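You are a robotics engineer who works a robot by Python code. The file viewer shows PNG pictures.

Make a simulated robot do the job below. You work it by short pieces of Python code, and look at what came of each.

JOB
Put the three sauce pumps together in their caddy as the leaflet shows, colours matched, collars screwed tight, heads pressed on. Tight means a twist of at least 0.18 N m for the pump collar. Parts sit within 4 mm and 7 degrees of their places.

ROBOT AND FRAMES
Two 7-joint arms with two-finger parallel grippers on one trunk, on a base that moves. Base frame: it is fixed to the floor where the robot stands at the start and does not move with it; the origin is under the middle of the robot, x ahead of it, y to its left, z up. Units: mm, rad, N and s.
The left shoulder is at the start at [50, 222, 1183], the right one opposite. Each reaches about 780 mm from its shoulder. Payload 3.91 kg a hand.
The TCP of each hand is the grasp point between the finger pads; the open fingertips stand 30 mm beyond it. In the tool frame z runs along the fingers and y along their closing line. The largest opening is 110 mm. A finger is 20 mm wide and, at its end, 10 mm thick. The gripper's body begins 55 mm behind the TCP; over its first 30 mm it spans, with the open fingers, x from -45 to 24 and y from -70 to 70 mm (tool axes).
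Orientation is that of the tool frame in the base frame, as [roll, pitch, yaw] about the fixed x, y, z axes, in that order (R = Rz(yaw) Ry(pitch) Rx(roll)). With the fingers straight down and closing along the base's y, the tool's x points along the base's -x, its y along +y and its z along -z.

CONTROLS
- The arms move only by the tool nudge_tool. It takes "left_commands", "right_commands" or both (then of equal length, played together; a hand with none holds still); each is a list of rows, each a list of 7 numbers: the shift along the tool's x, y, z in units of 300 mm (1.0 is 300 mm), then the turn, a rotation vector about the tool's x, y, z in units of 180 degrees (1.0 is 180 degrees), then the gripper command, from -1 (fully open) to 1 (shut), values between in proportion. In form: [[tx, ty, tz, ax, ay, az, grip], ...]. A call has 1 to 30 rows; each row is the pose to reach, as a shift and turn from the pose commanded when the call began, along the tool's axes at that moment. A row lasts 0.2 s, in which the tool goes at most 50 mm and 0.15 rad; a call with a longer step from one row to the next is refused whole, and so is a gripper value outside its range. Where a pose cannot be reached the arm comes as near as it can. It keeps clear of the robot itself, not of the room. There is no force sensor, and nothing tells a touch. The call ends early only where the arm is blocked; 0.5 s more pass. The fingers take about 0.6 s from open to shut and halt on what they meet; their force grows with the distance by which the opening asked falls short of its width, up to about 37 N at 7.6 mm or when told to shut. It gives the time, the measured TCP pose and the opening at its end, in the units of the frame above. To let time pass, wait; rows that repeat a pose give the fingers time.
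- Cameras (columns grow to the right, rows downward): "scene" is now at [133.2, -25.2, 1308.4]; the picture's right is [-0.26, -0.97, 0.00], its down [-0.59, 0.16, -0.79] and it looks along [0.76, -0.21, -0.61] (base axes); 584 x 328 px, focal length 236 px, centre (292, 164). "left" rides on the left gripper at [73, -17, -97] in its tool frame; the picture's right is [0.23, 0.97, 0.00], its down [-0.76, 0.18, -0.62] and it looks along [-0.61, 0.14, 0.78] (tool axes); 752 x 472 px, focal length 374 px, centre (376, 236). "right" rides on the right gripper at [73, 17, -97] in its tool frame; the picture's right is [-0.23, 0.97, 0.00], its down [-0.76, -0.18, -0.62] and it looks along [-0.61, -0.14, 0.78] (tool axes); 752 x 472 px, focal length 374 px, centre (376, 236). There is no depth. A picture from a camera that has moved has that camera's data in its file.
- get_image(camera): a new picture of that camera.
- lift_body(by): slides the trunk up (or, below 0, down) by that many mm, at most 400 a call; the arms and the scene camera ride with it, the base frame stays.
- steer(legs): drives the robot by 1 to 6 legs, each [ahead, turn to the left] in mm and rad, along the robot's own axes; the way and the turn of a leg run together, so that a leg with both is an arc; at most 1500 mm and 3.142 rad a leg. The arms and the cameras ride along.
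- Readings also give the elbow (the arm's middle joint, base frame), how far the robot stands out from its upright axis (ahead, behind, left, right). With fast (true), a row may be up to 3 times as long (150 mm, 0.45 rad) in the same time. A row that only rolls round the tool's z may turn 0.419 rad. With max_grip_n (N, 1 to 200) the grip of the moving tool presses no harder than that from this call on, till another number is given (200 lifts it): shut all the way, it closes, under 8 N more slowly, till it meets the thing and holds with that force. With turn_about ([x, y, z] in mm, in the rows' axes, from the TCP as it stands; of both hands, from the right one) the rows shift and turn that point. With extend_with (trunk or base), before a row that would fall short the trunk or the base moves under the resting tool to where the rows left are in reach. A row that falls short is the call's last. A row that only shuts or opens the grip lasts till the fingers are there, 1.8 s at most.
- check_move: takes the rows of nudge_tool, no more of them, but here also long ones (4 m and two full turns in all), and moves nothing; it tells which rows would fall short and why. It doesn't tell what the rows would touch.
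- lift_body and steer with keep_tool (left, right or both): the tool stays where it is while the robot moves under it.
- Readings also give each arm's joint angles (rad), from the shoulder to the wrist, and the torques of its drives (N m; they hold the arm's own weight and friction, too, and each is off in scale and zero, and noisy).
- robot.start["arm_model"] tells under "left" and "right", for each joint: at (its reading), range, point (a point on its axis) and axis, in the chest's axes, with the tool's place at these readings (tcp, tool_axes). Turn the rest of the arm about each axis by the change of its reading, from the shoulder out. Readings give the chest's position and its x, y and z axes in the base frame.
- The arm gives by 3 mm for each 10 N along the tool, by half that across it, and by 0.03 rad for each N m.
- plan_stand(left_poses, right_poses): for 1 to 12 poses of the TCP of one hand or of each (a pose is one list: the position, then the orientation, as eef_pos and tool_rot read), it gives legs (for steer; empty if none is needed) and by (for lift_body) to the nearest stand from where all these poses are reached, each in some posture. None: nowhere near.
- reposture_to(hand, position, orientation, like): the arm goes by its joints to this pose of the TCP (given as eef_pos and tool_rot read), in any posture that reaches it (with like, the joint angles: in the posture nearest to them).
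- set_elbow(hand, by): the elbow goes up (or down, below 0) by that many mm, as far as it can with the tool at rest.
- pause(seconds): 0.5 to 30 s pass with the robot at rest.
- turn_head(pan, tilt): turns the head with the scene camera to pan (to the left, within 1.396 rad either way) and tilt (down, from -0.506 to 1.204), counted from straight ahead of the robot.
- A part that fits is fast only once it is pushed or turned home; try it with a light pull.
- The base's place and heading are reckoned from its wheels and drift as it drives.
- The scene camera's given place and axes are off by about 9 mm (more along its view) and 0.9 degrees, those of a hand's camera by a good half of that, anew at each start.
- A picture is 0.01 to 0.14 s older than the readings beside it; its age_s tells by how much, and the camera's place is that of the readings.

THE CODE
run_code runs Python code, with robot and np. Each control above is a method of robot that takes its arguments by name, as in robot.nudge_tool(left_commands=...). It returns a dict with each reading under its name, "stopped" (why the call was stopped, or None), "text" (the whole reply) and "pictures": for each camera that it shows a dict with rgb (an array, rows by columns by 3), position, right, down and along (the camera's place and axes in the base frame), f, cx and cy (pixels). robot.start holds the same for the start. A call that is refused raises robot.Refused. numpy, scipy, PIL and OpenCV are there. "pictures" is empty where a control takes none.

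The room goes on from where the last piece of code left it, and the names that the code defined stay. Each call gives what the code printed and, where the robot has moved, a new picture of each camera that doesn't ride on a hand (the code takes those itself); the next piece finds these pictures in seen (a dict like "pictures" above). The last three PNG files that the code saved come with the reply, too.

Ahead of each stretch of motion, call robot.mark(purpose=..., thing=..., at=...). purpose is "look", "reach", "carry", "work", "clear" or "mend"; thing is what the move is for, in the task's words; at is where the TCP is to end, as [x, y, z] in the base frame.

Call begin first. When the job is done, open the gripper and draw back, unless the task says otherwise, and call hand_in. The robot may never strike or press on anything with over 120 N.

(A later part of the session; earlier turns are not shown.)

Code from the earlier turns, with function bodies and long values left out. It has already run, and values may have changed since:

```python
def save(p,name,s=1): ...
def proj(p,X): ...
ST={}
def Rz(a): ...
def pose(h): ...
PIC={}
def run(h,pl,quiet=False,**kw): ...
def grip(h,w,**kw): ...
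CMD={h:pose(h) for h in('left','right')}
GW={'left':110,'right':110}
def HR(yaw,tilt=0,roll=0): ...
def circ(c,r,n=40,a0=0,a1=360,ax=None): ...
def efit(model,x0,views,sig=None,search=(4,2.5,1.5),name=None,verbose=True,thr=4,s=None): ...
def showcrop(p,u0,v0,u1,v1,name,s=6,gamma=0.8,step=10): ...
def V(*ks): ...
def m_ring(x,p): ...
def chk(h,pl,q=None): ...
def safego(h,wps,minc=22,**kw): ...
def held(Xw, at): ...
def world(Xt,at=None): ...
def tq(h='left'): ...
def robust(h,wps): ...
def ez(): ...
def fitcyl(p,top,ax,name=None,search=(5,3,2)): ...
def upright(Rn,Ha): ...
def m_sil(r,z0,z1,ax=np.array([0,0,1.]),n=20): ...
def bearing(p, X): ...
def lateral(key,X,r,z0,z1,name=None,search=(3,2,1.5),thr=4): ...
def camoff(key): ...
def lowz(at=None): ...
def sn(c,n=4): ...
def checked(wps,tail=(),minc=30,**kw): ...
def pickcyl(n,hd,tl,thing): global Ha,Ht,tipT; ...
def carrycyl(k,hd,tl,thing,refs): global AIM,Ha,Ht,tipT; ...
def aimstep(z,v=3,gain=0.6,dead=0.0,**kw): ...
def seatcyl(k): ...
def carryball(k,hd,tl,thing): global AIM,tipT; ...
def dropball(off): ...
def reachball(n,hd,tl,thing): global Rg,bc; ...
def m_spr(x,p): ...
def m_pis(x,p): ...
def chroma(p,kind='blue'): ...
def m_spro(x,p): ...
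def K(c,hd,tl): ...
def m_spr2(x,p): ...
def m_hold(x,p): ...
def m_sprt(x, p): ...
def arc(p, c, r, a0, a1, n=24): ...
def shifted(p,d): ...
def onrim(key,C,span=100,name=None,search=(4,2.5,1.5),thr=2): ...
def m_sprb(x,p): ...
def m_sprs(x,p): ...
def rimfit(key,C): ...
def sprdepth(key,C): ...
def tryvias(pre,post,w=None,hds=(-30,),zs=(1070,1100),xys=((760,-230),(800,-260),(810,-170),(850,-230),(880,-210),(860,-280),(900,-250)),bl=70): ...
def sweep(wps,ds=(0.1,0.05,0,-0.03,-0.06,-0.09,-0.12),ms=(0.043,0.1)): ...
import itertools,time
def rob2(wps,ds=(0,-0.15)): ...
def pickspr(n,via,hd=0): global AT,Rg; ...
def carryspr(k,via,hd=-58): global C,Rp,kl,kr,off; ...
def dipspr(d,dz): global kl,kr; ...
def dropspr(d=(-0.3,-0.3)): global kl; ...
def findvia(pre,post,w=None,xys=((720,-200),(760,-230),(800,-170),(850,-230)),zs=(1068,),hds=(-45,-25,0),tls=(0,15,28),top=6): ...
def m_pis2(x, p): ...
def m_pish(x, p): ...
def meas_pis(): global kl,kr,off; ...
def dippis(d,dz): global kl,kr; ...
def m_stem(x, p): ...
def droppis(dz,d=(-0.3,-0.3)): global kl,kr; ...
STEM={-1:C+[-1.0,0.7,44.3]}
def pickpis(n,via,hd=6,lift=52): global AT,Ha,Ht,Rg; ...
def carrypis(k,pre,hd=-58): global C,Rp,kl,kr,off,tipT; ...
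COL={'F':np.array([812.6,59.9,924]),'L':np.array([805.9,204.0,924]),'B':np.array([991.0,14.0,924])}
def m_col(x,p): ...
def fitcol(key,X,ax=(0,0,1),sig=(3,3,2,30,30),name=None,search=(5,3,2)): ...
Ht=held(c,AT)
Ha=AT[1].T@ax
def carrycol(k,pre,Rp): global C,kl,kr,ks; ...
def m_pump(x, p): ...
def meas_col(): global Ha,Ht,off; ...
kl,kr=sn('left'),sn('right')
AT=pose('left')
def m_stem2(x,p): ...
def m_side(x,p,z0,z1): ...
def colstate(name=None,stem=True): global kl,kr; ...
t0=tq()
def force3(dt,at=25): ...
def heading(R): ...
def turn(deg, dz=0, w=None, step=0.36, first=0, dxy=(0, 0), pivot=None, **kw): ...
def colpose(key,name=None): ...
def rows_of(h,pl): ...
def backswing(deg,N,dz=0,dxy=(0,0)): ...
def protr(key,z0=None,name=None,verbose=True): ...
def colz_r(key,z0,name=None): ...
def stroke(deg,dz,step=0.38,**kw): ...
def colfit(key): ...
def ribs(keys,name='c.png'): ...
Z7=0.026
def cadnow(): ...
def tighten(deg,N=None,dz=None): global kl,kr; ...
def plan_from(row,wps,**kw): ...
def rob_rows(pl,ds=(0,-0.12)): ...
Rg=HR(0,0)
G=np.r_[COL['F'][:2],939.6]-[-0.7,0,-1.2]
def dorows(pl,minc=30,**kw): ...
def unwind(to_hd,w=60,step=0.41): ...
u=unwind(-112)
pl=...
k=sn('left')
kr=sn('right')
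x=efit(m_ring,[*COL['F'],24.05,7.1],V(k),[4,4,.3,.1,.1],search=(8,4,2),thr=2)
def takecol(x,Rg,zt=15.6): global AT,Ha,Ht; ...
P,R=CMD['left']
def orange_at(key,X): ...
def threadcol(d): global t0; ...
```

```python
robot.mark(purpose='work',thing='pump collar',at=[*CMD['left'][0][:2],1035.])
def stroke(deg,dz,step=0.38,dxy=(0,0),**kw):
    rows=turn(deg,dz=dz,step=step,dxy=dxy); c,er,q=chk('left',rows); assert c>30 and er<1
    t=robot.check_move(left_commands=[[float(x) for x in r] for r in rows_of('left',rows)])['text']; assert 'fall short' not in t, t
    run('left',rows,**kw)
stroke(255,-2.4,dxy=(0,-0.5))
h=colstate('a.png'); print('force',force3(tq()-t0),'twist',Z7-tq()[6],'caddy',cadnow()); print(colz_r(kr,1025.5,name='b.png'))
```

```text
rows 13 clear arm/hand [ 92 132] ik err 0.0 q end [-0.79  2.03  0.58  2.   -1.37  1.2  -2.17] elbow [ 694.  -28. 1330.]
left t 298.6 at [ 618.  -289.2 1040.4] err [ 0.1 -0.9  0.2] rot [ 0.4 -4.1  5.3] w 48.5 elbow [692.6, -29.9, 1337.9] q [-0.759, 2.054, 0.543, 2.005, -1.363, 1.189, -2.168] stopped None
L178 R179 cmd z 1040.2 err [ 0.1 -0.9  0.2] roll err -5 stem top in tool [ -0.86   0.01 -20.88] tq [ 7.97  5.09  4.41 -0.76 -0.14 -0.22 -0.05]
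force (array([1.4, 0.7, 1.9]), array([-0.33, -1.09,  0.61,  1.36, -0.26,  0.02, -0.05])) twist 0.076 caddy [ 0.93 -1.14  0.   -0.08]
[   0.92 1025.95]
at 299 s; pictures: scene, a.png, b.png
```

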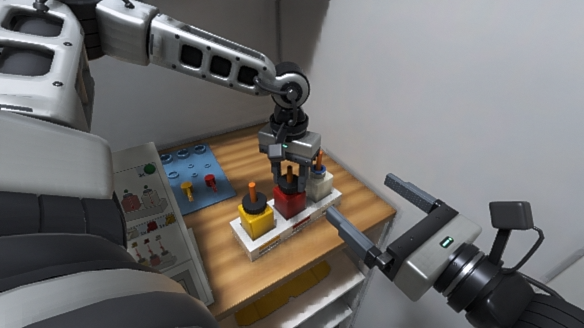

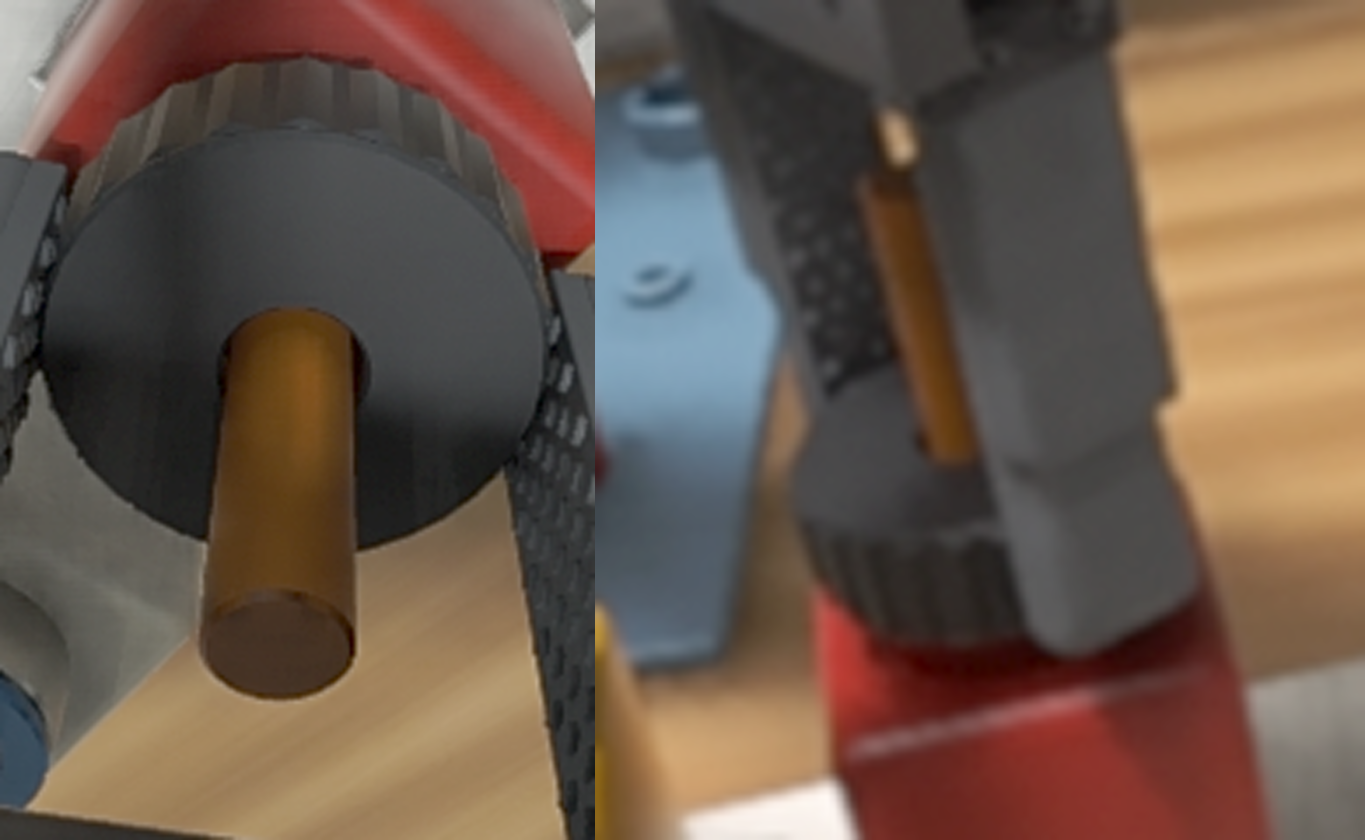

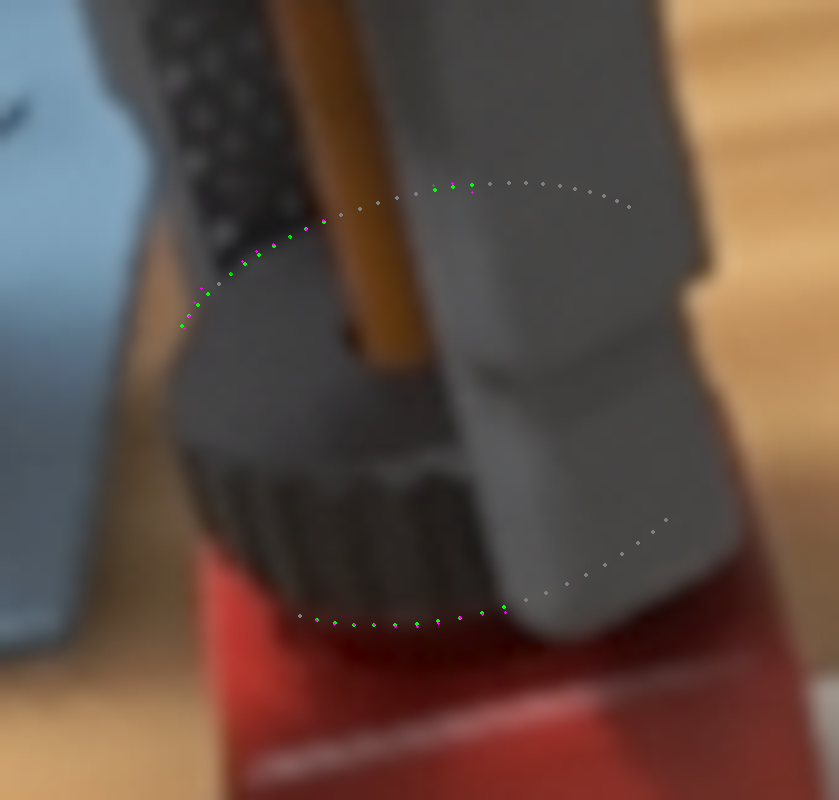

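```python
backswing(255,8,dz=1.0)
h=colstate('a.png'); z1=colz_r(kr,1025.5); print('collar z',z1,'w',ST['left_grip_width']); assert z1[1]>1024
stroke(255,-2.8); print('twist',Z7-tq()[6]); assert Z7-tq()[6]<0.13
backswing(255,3.5,dz=0.3)
h=colstate('a.png'); k0=kl; z2=colz_r(kr,1022.5); print('collar z',z2,'w',ST['left_grip_width'],'caddy',cadnow())
stroke(250,-2.4)
h=colstate('a.png'); print('force',force3(tq()-t0),'twist',Z7-tq()[6],'caddy',cadnow()); print(colz_r(kr,1020,name='b.png')); ribs([k0,kl])
```

```text
rows 13 clear arm/hand [ 94 133] ik err 0.0 q end [-0.55  2.4   0.13  2.   -1.03  0.83  2.1 ] elbow [ 641.  -69. 1417.]
left t 302.7 at [ 618.1 -289.3 1040.2] err [ 0.2 -1.  -1. ] rot [ 0.2 -5.2 -0.1] w 47.4 elbow [655.5, -61.2, 1404.6] q [-0.581, 2.33, 0.194, 2.004, -1.117, 0.901, 2.166] stopped None
L180 R181 cmd z 1041.2 err [ 0.2 -1.  -1. ] roll err 0 stem top in tool [ -0.53   1.36 -20.79] tq [ 9.33  5.97  4.09 -1.88 -0.16 -0.07  0.03]
collar z [   0.01 1025.74] w 47.4
rows 13 clear arm/hand [ 90 132] ik err 0.1 q end [-0.79  2.03  0.58  2.   -1.38  1.2  -2.17] elbow [ 694.  -28. 1328.]
left t 305.7 at [ 619.  -287.6 1037.9] err [ 1.1  0.7 -0.5] rot [ 3.7 -1.8  5.3] w 47.3 elbow [690.4, -28.8, 1334.7] q [-0.78, 2.049, 0.553, 2.002, -1.37, 1.185, -2.168] stopped None
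twist 0.055999999999999994
rows 13 clear arm/hand [ 93 133] ik err 0.0 q end [-0.57  2.36  0.16  2.01 -1.08  0.86  2.14] elbow [ 649.  -66. 1410.]
left t 309.6 at [ 618.9 -288.  1037.9] err [ 1.   0.3 -0.8] rot [ 3.3 -7.3  5.9] w 48.8 elbow [656.0, -61.7, 1401.2] q [-0.599, 2.325, 0.204, 2.002, -1.133, 0.899, 2.18] stopped None
L182 R183 cmd z 1038.7 err [ 1.   0.3 -0.8] roll err -6 stem top in tool [ -0.23   1.41 -23.37] tq [ 8.18  5.98  4.57 -2.55  0.04 -0.23 -0.01]
collar z [   0.11 1023.23] w 48.8 caddy [ 0.94 -0.79  0.    0.03]
rows 13 clear arm/hand [ 90 132] ik err 0.0 q end [-0.8   2.04  0.57  2.   -1.38  1.19 -2.08] elbow [ 695.  -30. 1329.]
left t 312.7 at [ 619.4 -290.3 1036. ] err [ 1.5 -2.  -0.3] rot [ 1.4 -4.8  4.1] w 48.8 elbow [697.9, -31.0, 1332.8] q [-0.794, 2.047, 0.564, 2.0, -1.381, 1.185, -2.077] stopped None
L184 R185 cmd z 1036.3 err [ 1.5 -2.  -0.3] roll err -4 stem top in tool [ -0.12  -0.22 -27.19] tq [ 8.2   5.64  5.66 -1.33  0.01 -0.37 -0.07]
force (array([ 2.1,  1.4, -1. ]), array([-1.16, -0.86,  0.85,  0.85, -0.19,  0.05, -0.07])) twist 0.096 caddy [ 0.68 -0.69  0.   -0.06]
[   0.23 1021.23]
L182 collar in tool [ 0.96 -0.02 14.77]
L184 collar in tool [ 0.5   0.13 15.3 ]
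at 313 s; pictures: scene, a.png, b.png, c.png
```

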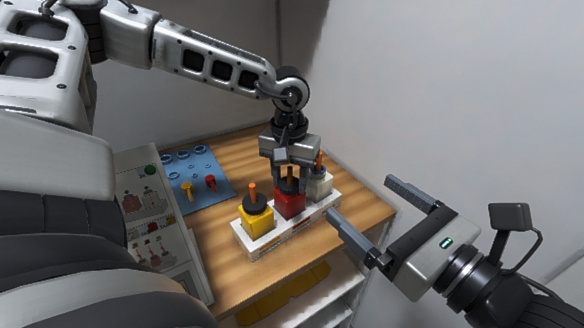

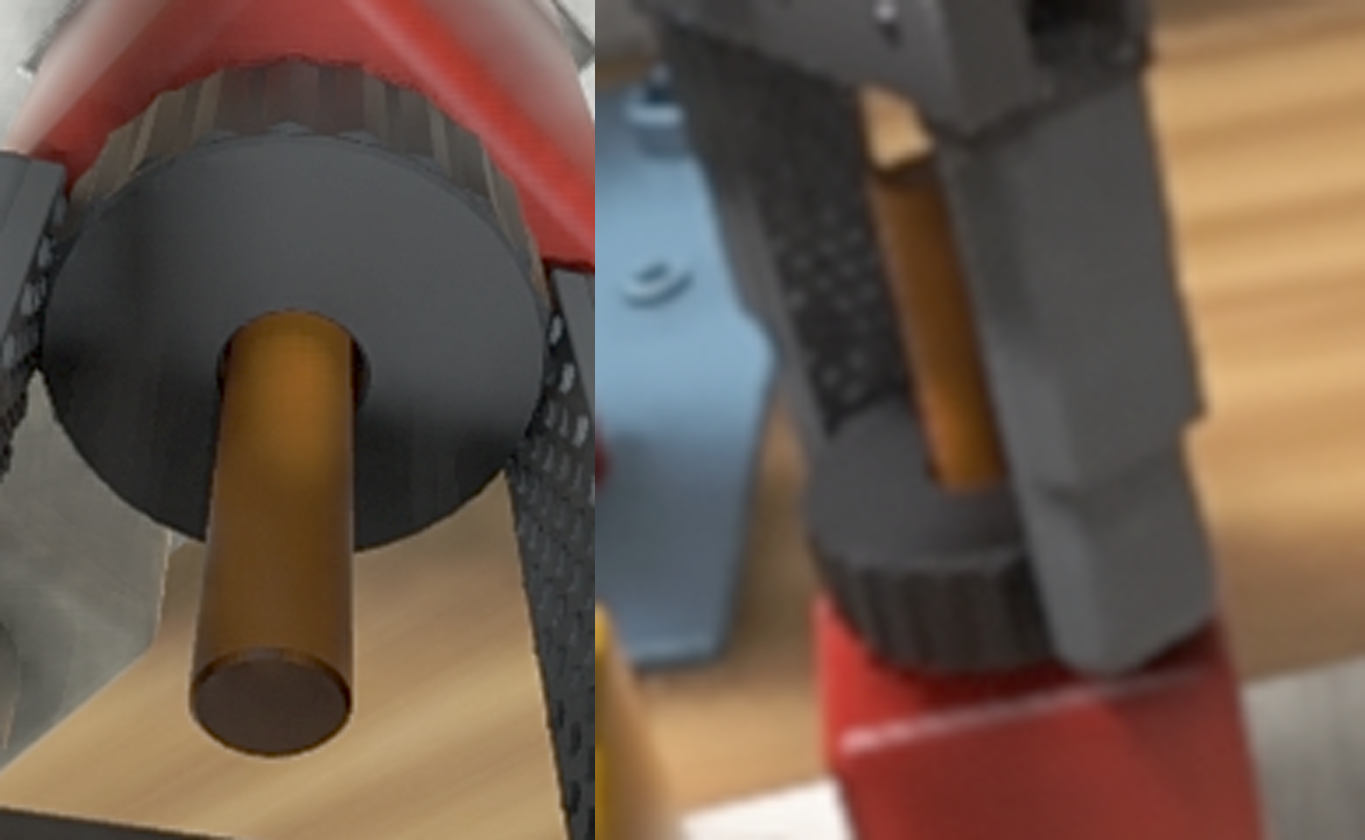

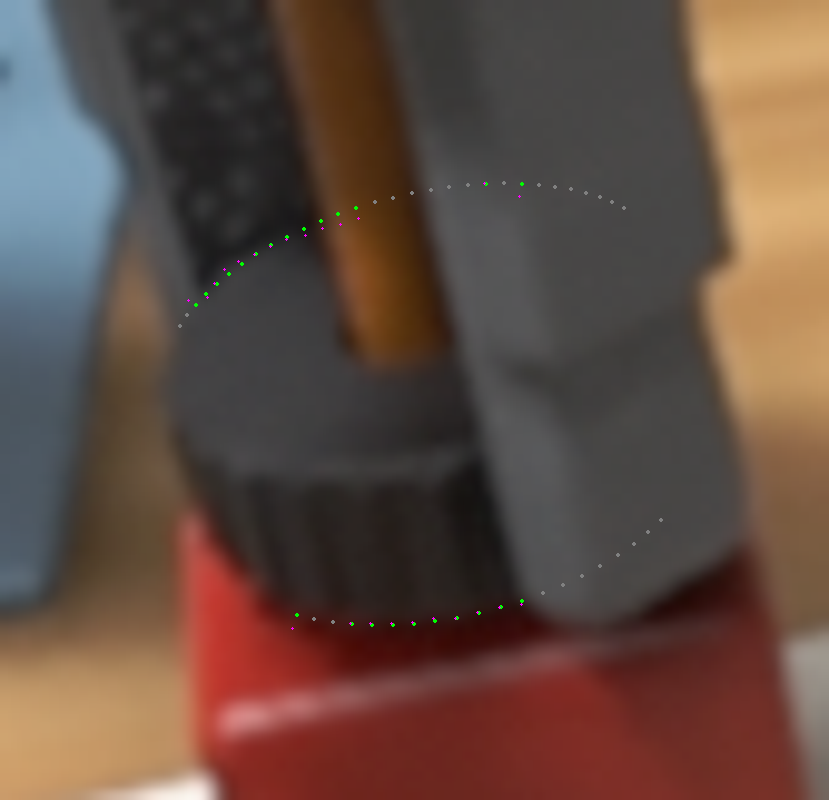

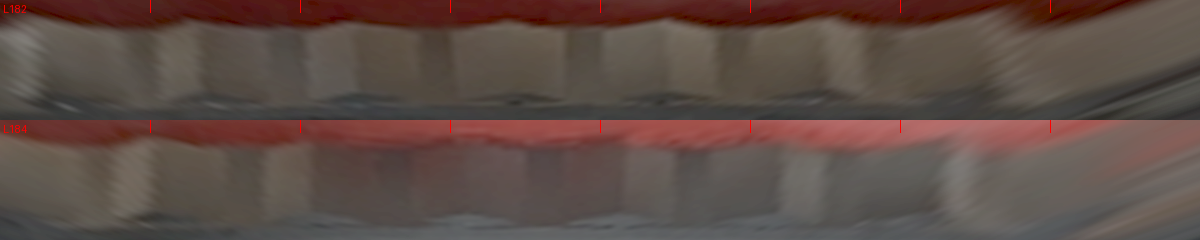

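```python
tighten(13,N=10); save(PIC[kr],'right.png',1.5); print(colz_r(kr,1020.5))
```

```text
left t 314.0 at [ 619.4 -290.1 1035.9] err [ 1.5 -1.8 -0.3] rot [ 0.8 -5.9 13. ] w 47.7 elbow [693.5, -28.3, 1331.3] q [-0.796, 2.042, 0.567, 2.002, -1.384, 1.189, -2.293] stopped None
twist 0.29 roll err -13 mrad heading 118 caddy [ 0.68 -0.67  0.    0.04] w 47.7
L184 collar in tool [ 0.5   0.13 15.3 ]
L186 collar in tool [ 0.29  0.27 16.4 ]
[   0.58 1021.03]
at 314 s; pictures: scene, c.png, right.png
```

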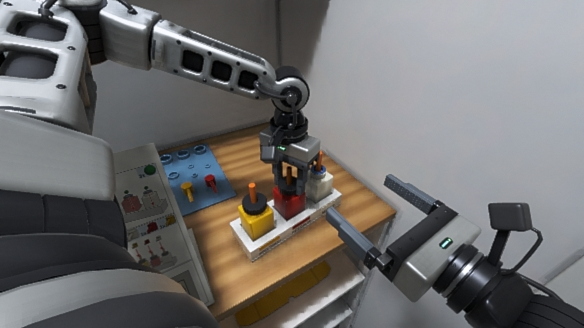

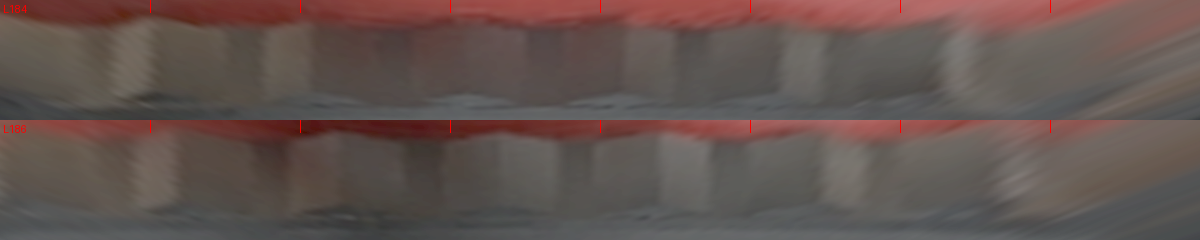

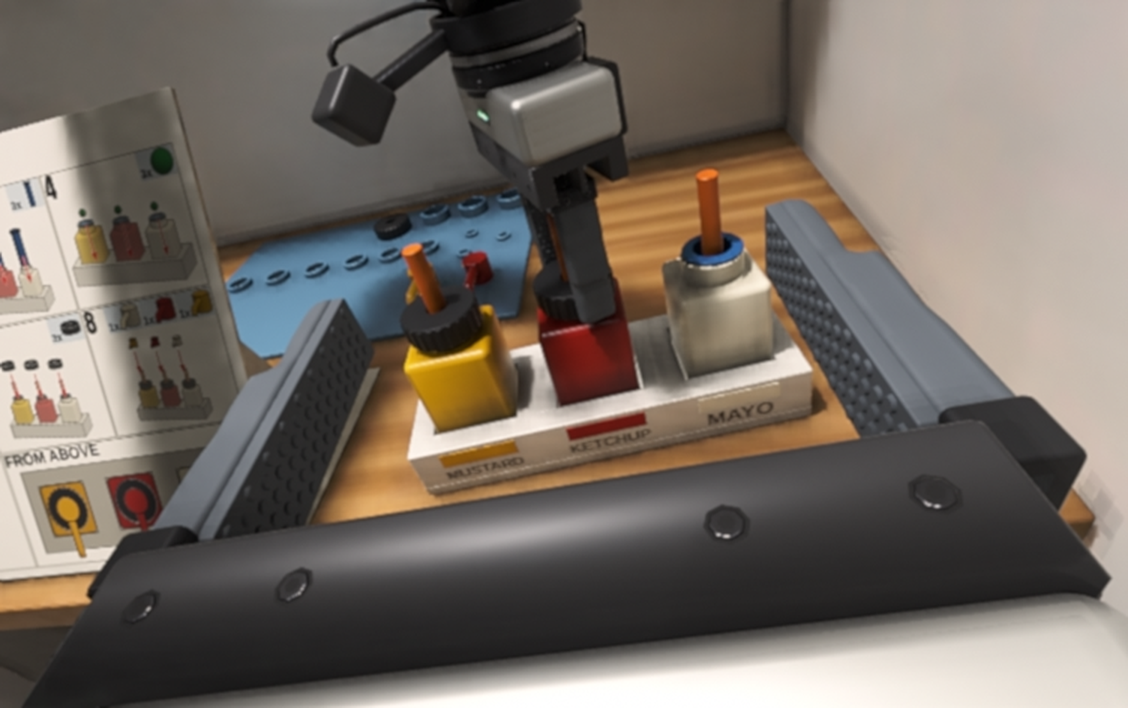

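```python
P,R=CMD['left']; u=unwind(-112)
def colgrasp(c,hd,tl,low=909.6):
    Rg=HR(hd,tl); zt=22.5; G=np.array([c[0],c[1],916.5])-Rg@[0,0,zt]
    G[2]+=low-min((G+Rg@[x,0,29.5])[2] for x in (-9.4,9.4)); G[:2]=np.array(c[:2])-(Rg@[0,0,(G[2]-917)/np.cos(np.radians(tl))])[:2]
    return G,Rg
for tl in (12,15,18,22):
    G,Rg=colgrasp(COL['B'],0,tl)
    for v,hd,vt in (([780,-230,1097],-45,8),([850,-200,1090],-40,12)):
        pl=u+plan_from(u[-1],[(P+[0,0,72],HR(-85),60,14),(v,HR(hd,vt),62,70),(G+[-18,-14,80],Rg,64,30),(G+[-3,0,28],Rg,64),(G,Rg,60)])
        print(tl,G.round(1),held(COL['B'],(G,Rg)).round(1),v,len(pl),rob_rows(pl))
```

```text
12 [986.   14.  940.4] [ 1.5  0.  17.1] [780, -230, 1097] 30 [([39, 133], np.float64(0.1), [0.41, 1.64, -1.13, 0.86, -1.09, 0.9, 0.38]), ([-45, 133], np.float64(0.1), [-0.23, 1.15, 0.67, 0.86, -2.21, 1.4, 0.34])]
12 [986.   14.  940.4] [ 1.5  0.  17.1] [850, -200, 1090] 29 [([39, 133], np.float64(0.1), [0.4, 1.64, -1.12, 0.86, -1.09, 0.9, 0.38]), ([-45, 133], np.float64(0.1), [-0.24, 1.15, 0.67, 0.86, -2.21, 1.39, 0.34])]
15 [984.7  14.  940.5] [ 1.8  0.  17.6] [780, -230, 1097] 30 [([48, 133], np.float64(0.1), [0.44, 1.69, -1.2, 0.96, -1.11, 0.8, 0.45]), ([-45, 133], np.float64(0.1), [-0.28, 1.1, 0.75, 0.96, -2.28, 1.38, 0.37])]
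15 [984.7  14.  940.5] [ 1.8  0.  17.6] [850, -200, 1090] 29 [([48, 133], np.float64(0.1), [0.41, 1.69, -1.19, 0.96, -1.1, 0.8, 0.44]), ([-45, 133], np.float64(0.1), [-0.29, 1.1, 0.75, 0.96, -2.27, 1.38, 0.37])]
18 [983.3  14.  940.6] [ 2.2  0.  18.1] [780, -230, 1097] 30 [([55, 133], np.float64(0.1), [0.45, 1.72, -1.25, 1.04, -1.15, 0.72, 0.52]), ([-43, 133], np.float64(0.1), [-0.32, 1.05, 0.81, 1.04, -2.33, 1.37, 0.39])]
18 [983.3  14.  940.6] [ 2.2  0.  18.1] [850, -200, 1090] 29 [([56, 133], np.float64(0.1), [0.42, 1.72, -1.23, 1.04, -1.14, 0.71, 0.52]), ([-43, 133], np.float64(0.1), [-0.32, 1.05, 0.81, 1.04, -2.33, 1.36, 0.39])]
22 [981.5  14.  940.5] [ 2.6  0.  18.8] [780, -230, 1097] 30 [([64, 133], np.float64(0.1), [0.45, 1.76, -1.29, 1.13, -1.24, 0.61, 0.64]), ([-43, 133], np.float64(0.1), [-0.36, 0.99, 0.86, 1.13, -2.4, 1.33, 0.42])]
22 [981.5  14.  940.5] [ 2.6  0.  18.8] [850, -200, 1090] 29 [([65, 133], np.float64(0.1), [0.42, 1.76, -1.27, 1.13, -1.23, 0.6, 0.64]), ([-42, 133], np.float64(0.1), [-0.36, 0.99, 0.86, 1.13, -2.4, 1.33, 0.42])]
at 314 s; pictures: none, as the robot has not moved
```

```python
G,Rg=colgrasp(COL['B'],0,18); out=[]
for uh in (-112,-70,-30):
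    u=unwind(uh)
    for v,hd,vt in itertools.product(([760,-240,1095],[850,-230,1080],[900,-200,1070]),(-45,-20,0),(10,22,32)):
        if hd<uh+20: continue
        pl=u+plan_from(u[-1],[(P+[0,0,72],HR(min(uh+27,hd)),60,14),(v,HR(hd,vt),62,70),(G+[-18,-14,80],Rg,64,30),(G+[-3,0,28],Rg,64),(G,Rg,60)])
        rr=rob_rows(pl,ds=(0,-0.15)); out.append((min(r[0][0] for r in rr),min(r[0][1] for r in rr),len(pl),uh,v,hd,vt,rr[0][2]))
out.sort(key=lambda o:-(min(o[0],52)-1.0*o[2]))
for o in out[:12]: print(o)
```

```text
(52, 87, 32, -30, [760, -240, 1095], 0, 22, [0.37, 1.73, -1.2, 1.04, -1.12, 0.7, 0.51])
(53, 86, 32, -30, [760, -240, 1095], 0, 32, [0.34, 1.73, -1.18, 1.04, -1.11, 0.7, 0.51])
(57, 118, 32, -30, [850, -230, 1080], 0, 22, [0.33, 1.73, -1.17, 1.04, -1.1, 0.7, 0.51])
(54, 117, 32, -30, [850, -230, 1080], 0, 32, [0.32, 1.73, -1.16, 1.04, -1.1, 0.7, 0.5])
(46, 108, 33, -30, [900, -200, 1070], 0, 32, [0.31, 1.73, -1.15, 1.04, -1.1, 0.69, 0.5])
(31, 86, 33, -70, [760, -240, 1095], 0, 32, [0.39, 1.73, -1.21, 1.04, -1.13, 0.71, 0.51])
(-43, 133, 29, -112, [850, -230, 1080], -45, 10, [0.38, 1.73, -1.2, 1.04, -1.12, 0.71, 0.51])
(-43, 115, 29, -70, [760, -240, 1095], -45, 10, [0.43, 1.72, -1.24, 1.04, -1.14, 0.71, 0.52])
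(-43, 105, 29, -70, [760, -240, 1095], -45, 22, [0.46, 1.72, -1.26, 1.04, -1.15, 0.72, 0.52])
(-42, 125, 30, -70, [850, -230, 1080], -45, 10, [0.35, 1.73, -1.18, 1.04, -1.11, 0.7, 0.51])
(-42, 119, 30, -70, [850, -230, 1080], -45, 22, [0.37, 1.73, -1.2, 1.04, -1.12, 0.7, 0.51])
(-42, 119, 30, -70, [850, -230, 1080], -20, 10, [0.35, 1.73, -1.18, 1.04, -1.11, 0.7, 0.51])
at 314 s; pictures: none, as the robot has not moved
```

```python
G=G-[-1.0,0,-1.0]; u=unwind(-25)
robot.mark(purpose='reach',thing='pump collar',at=G.tolist())
pl=u+plan_from(u[-1],[(P+[0,0,72],HR(-3),60,14),([850,-230,1080],HR(0,22),62,70),(G+[-18,-14,80],Rg,64,30),(G+[-3,0,28],Rg,64)])
dorows(pl,max_grip_n=16)
k=sn('left'); kr=sn('right'); save(PIC[k],'left.png',1.5); save(PIC[kr],'right.png',2); print(k,kr)
x=efit(m_ring,[*COL['B'],24.05,7.1],V(k),[4,4,.3,.1,.1],search=(8,4,2),thr=2); print('in hand',held(x[:3],pose('left')))
print('ketchup collar',colz_r(kr,1020.2,name='b.png'))
```

```text
31 [([77, 117], np.float64(0.1), [0.34, 1.8, -1.15, 1.1, -1.1, 0.73, 0.52]), ([69, 117], np.float64(0.1), [0.47, 1.79, -1.23, 1.1, -1.17, 0.76, 0.54])]
every row is in reach
left t 321.3 at [981.2  16.  968.9] err [-0.1  2.  -0.7] rot [-1.5 -5.8  4.5] w 64.1 elbow [682.2, 99.5, 1290.2] q [0.354, 1.806, -1.171, 1.107, -1.11, 0.721, 0.531] stopped None
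   clear now (78, 283)
L188 R189
fit [990.26  15.31 924.18  24.14   7.22] sd [0.07 0.06 0.27 0.06 0.05] n [49] med px 0.31
in hand [-5.476  0.665 45.303]
ketchup collar [   1.83 1020.32]
at 321 s; pictures: scene, left.png, right.png, b.png
```

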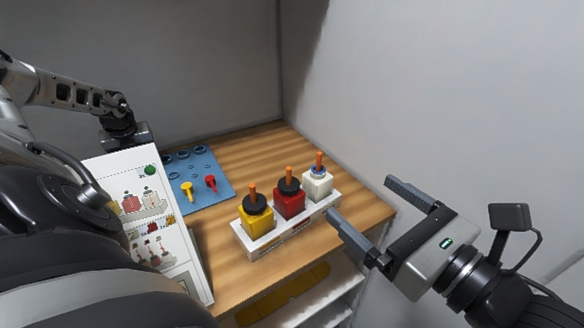

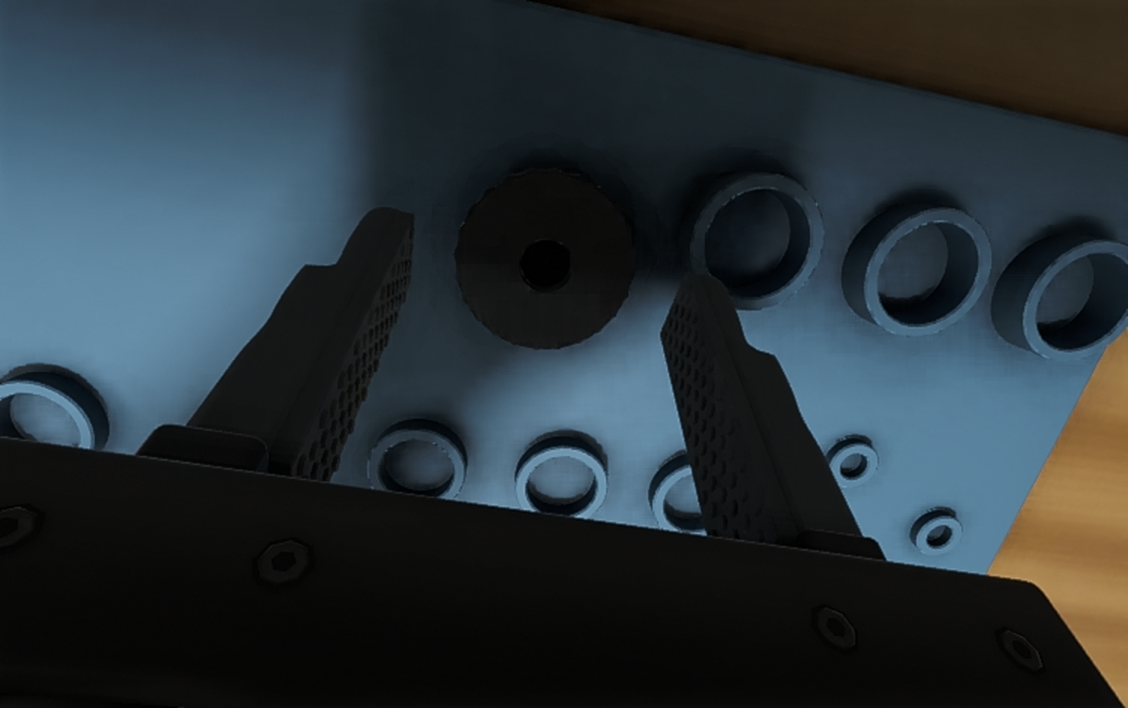

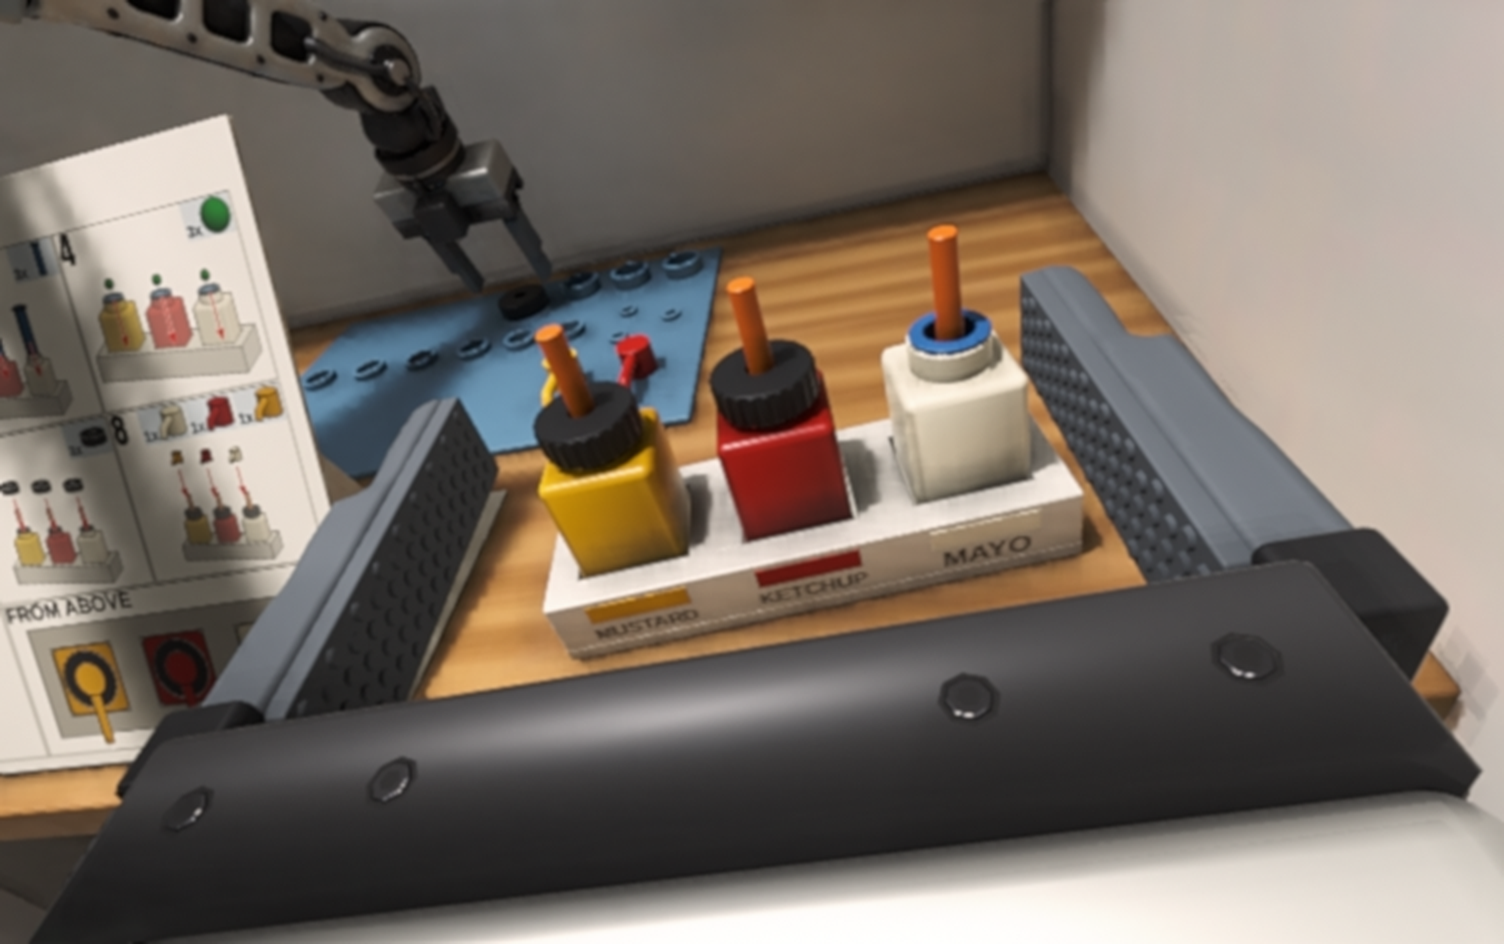

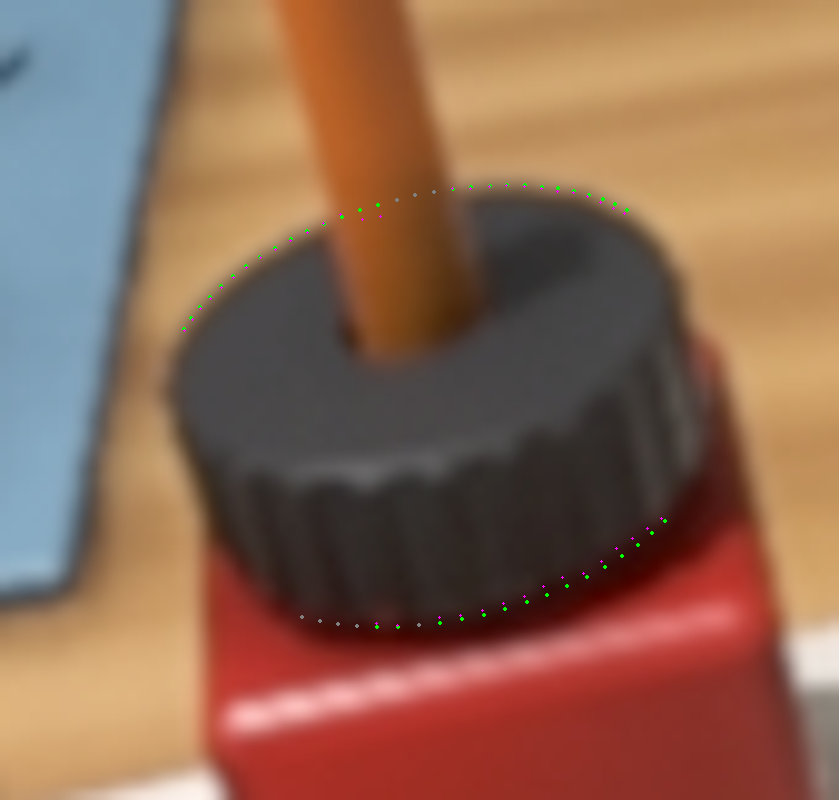

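```python
p=V('L188')[0]
y=efit(lambda x,p:[circ(x[:3],x[3],40),circ(x[:3],x[4],30)],[1008.4,-43.6,917,19,15],[p],[1.5,1.5,5,2,2],search=(8,4,2),thr=1.5,name='a.png')
cB=x[:3].copy()
for hd in (0,-10,-18,-25):
    G,Rg=colgrasp(cB,hd,18)
    pts=np.array([G+Rg@[a,b,c] for a in (-10,10) for b in (28,38.5) for c in np.arange(10,31,2)]); pts=pts[pts[:,2]<y[2]+2]
    P,R=CMD['left']
    print(hd,'clear of ring',round(np.hypot(*(pts[:,:2]-y[:2]).T).min()-y[3],1),robust('left',[(G+[0,0,14],Rg,57),(G,Rg,56)]))
```

```text
fit [1007.79  -43.56  918.09   19.56   15.62] sd [0.19 1.22 2.66 0.33 0.27] n [59] med px 0.23
0 clear of ring 1.8 (57, 287, 0.1, 3, 0.03, array([ 0.348,  1.733, -1.189,  1.044, -1.106,  0.694,  0.506]))
-10 clear of ring 3.6 (57, 282, 0.1, 5, 0.11, array([ 0.414,  1.739, -1.271,  1.032, -0.99 ,  0.669,  0.233]))
-18 clear of ring 7.1 (55, 277, 0.1, 6, 0.17, array([ 0.474,  1.737, -1.336,  1.009, -0.895,  0.67 ,  0.006]))
-25 clear of ring 11.0 (53, 274, 0.1, 7, 0.18, array([ 0.527,  1.731, -1.389,  0.98 , -0.814,  0.685, -0.193]))
at 321 s; pictures: a.png
```

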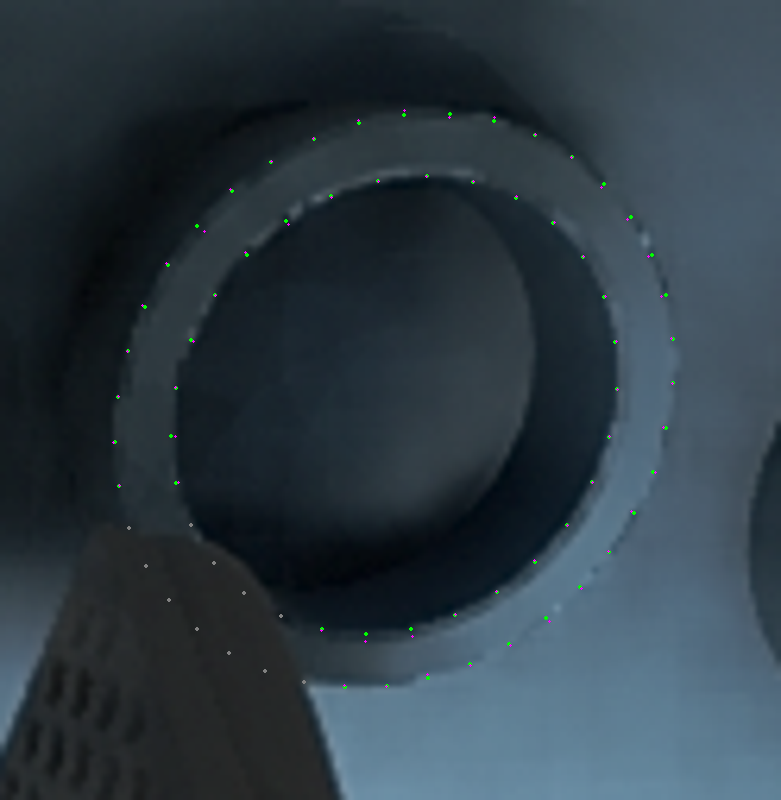

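```python
G,Rg=colgrasp(cB,-20,18); G=G-[-0.5,1.0,-0.9]
safego('left',[(G+[0,0,15],Rg,58),(G,Rg,57)],v=16,acc=10,vend=4,blend=6)
k=sn('left'); c,ax=fitcol(k,cB,sig=(3,3,1,2,2)); AT=pose('left'); h=held(c-[0,0,7],AT); print('mid in hand',h,'finger',lowz()); save(PIC[k],'left.png',1.5); assert abs(h[0])<2.5 and abs(h[1])<2.2
grip('left',0,max_grip_n=16); k=sn('left'); AT=pose('left'); print(k)
c,ax=fitcol(k,c,sig=(3,3,1,5,5),name='c.png'); Ht=held(c,AT); Ha=AT[1].T@ax; print(Ht,Ha)
P,R=CMD['left']
for hd in (20,0,-20):
    Rp=upright(HR(hd,18),Ha); T=STEM[-1]+[0,0,7.5]-Rp@Ht
    for v,h in (([850,-220,1118],-10),([800,-250,1118],0)):
        print(hd,v,robust('left',[(P+[-4,0,42],R,None,18),(v,HR(h,18),None,70),(T+[2,1,32],Rp,None,12),(T,Rp),(T-[0,0,45],Rp)]))
```

```text
rows 10 clear arm/hand [ 57 276] ik err 0.1 q end [ 0.49  1.73 -1.34  1.   -0.88  0.68 -0.05] elbow [ 688.   99. 1270.]
left t 323.8 at [983.1  16.9 941.6] err [-0.5 -0.   0.1] rot [-0.9 -6.9  3.6] w 58.3 elbow [686.3, 102.1, 1271.2] q [0.483, 1.742, -1.346, 1.012, -0.876, 0.663, -0.038] stopped None
   clear now (58, 282) chest z 1241.5
fit [990.44  14.25 923.78  -0.51  -0.12] sd [0.04 0.04 0.15 1.97 1.97] n [67] med px 0.29
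mid in hand [-0.428  0.047 26.019] finger 910.1078228148533
left t 324.8 at [983.1  17.  941.5] err [-0.5  0.1  0. ] rot [-0.2 -5.1  3.6] w 48.4 elbow [686.3, 102.1, 1271.2] q [0.482, 1.742, -1.346, 1.012, -0.876, 0.663, -0.038] stopped None
L191
fit [990.45  14.26 923.98  -3.49  -0.18] sd [0.04 0.05 0.18 4.61 4.57] n [55] med px 0.24
[ 1.957  0.114 19.097] [ 0.311 -0.    -0.951]
20 [850, -220, 1118] (59, 133, 0.1, 20, 0.21, array([-0.96 ,  2.523,  0.597,  1.686, -1.324,  1.215,  2.372]))
20 [800, -250, 1118] (59, 119, 0.1, 20, 0.23, array([-0.96 ,  2.523,  0.597,  1.686, -1.324,  1.215,  2.372]))
0 [850, -220, 1118] (59, 133, 0.1, 20, 0.2, array([-0.875,  2.523,  0.502,  1.793, -1.386,  1.07 ,  2.11 ]))
0 [800, -250, 1118] (59, 119, 0.1, 20, 0.23, array([-0.875,  2.523,  0.502,  1.793, -1.386,  1.07 ,  2.11 ]))
-20 [850, -220, 1118] (59, 133, 0.1, 20, 0.2, array([-0.789,  2.523,  0.395,  1.88 , -1.431,  0.903,  1.822]))
-20 [800, -250, 1118] (59, 119, 0.1, 20, 0.23, array([-0.789,  2.523,  0.395,  1.88 , -1.431,  0.903,  1.822]))
at 325 s; pictures: scene, left.png, c.png
```

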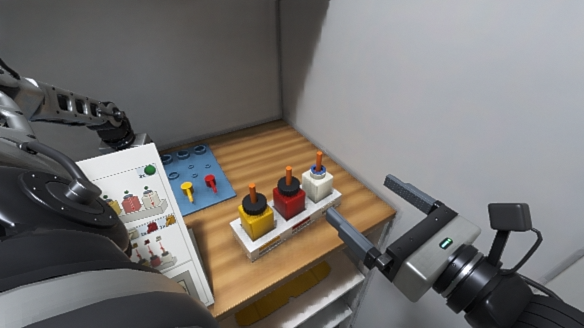

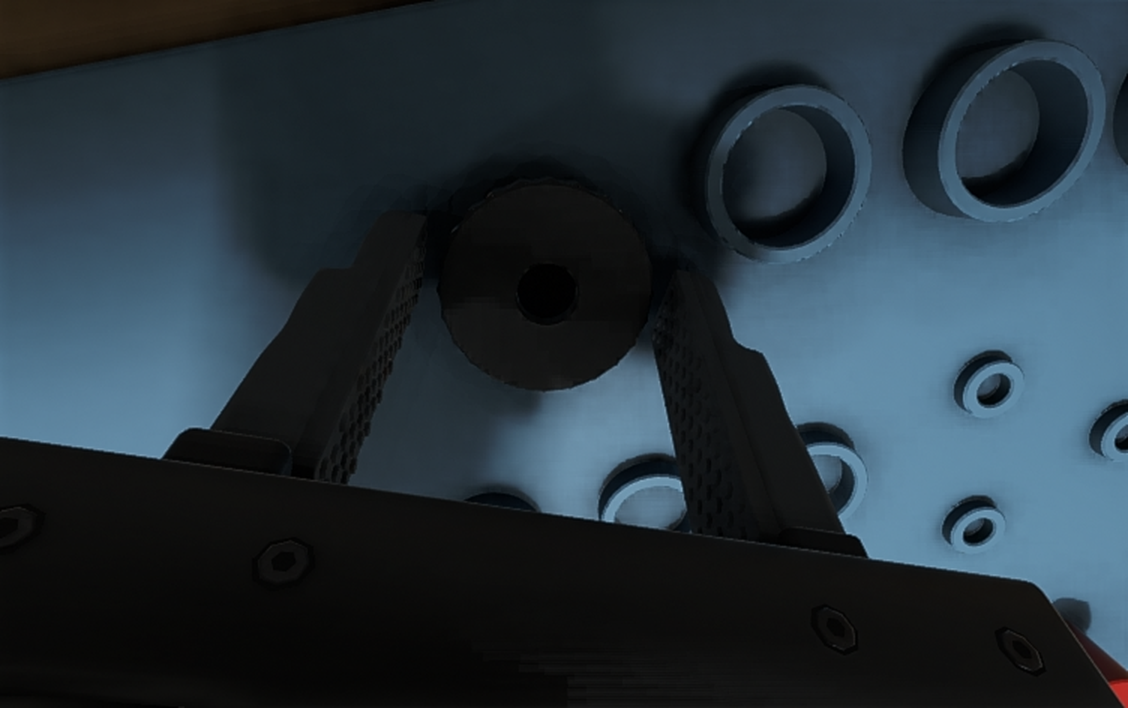

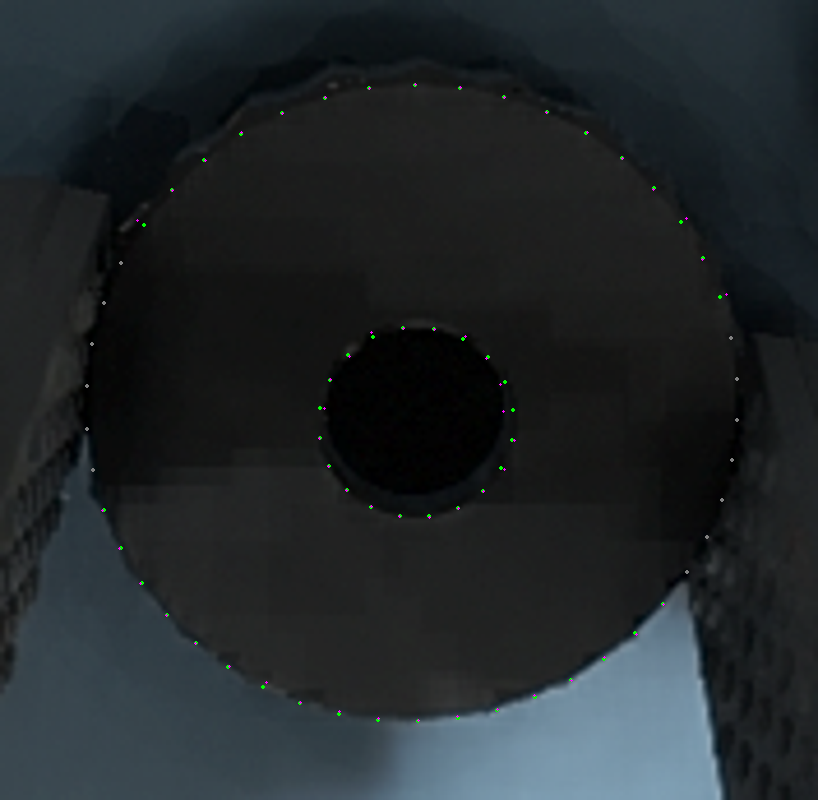

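```python
carrycol(-1,[(P+[-4,0,42],R,None,18),([830,-240,1118],HR(-5,18),None,70)],upright(HR(10,18),Ha))
meas_col()
```

```text
(59, 134, 0.1, 20, 0.22, array([-0.933,  2.523,  0.552,  1.742, -1.369,  1.136,  2.253]))
every row is in reach
rows 22 clear arm/hand [ 61 134] ik err 0.1 q end [-0.81  2.52  0.55  1.74 -1.27  1.22  2.18] elbow [ 628. -135. 1401.]
left t 329.5 at [ 624.4 -374.9 1087.6] err [-0.8 -1.3 -1. ] rot [-6.9 -3.5  3.1] w 48.6 elbow [642.7, -130.1, 1382.9] q [-0.864, 2.457, 0.654, 1.742, -1.354, 1.295, 2.206] stopped None
   clear now (147, 234) chest z 1240.9
L192 R193 S194
fit [ 632.74 -373.4  1071.17   -1.8    10.51] sd [0.05 0.06 0.21 7.9  7.38] n [54] med px 0.32
in hand [ 2.915 -0.12  18.26 ] [ 0.313 -0.003 -0.95 ]
fit [ 632.29 -373.66 1016.58] sd [0.34 0.24 1.36] n [20] med px 0.1
hole - stem top [0.452 0.263 8.184] (nominal [-0.428 -0.649  8.467] )
right: stem -0.8292510180840864 5.539920654282389 [0.066 0.998]
fit [  -2.43 1071.64] sd [0.09 0.12] n [47] med px 0.48
right: collar-stem lateral -2.279880482008899 left cam says 0.29251094913210496
at 330 s; pictures: scene, right.png, a.png, b.png
```

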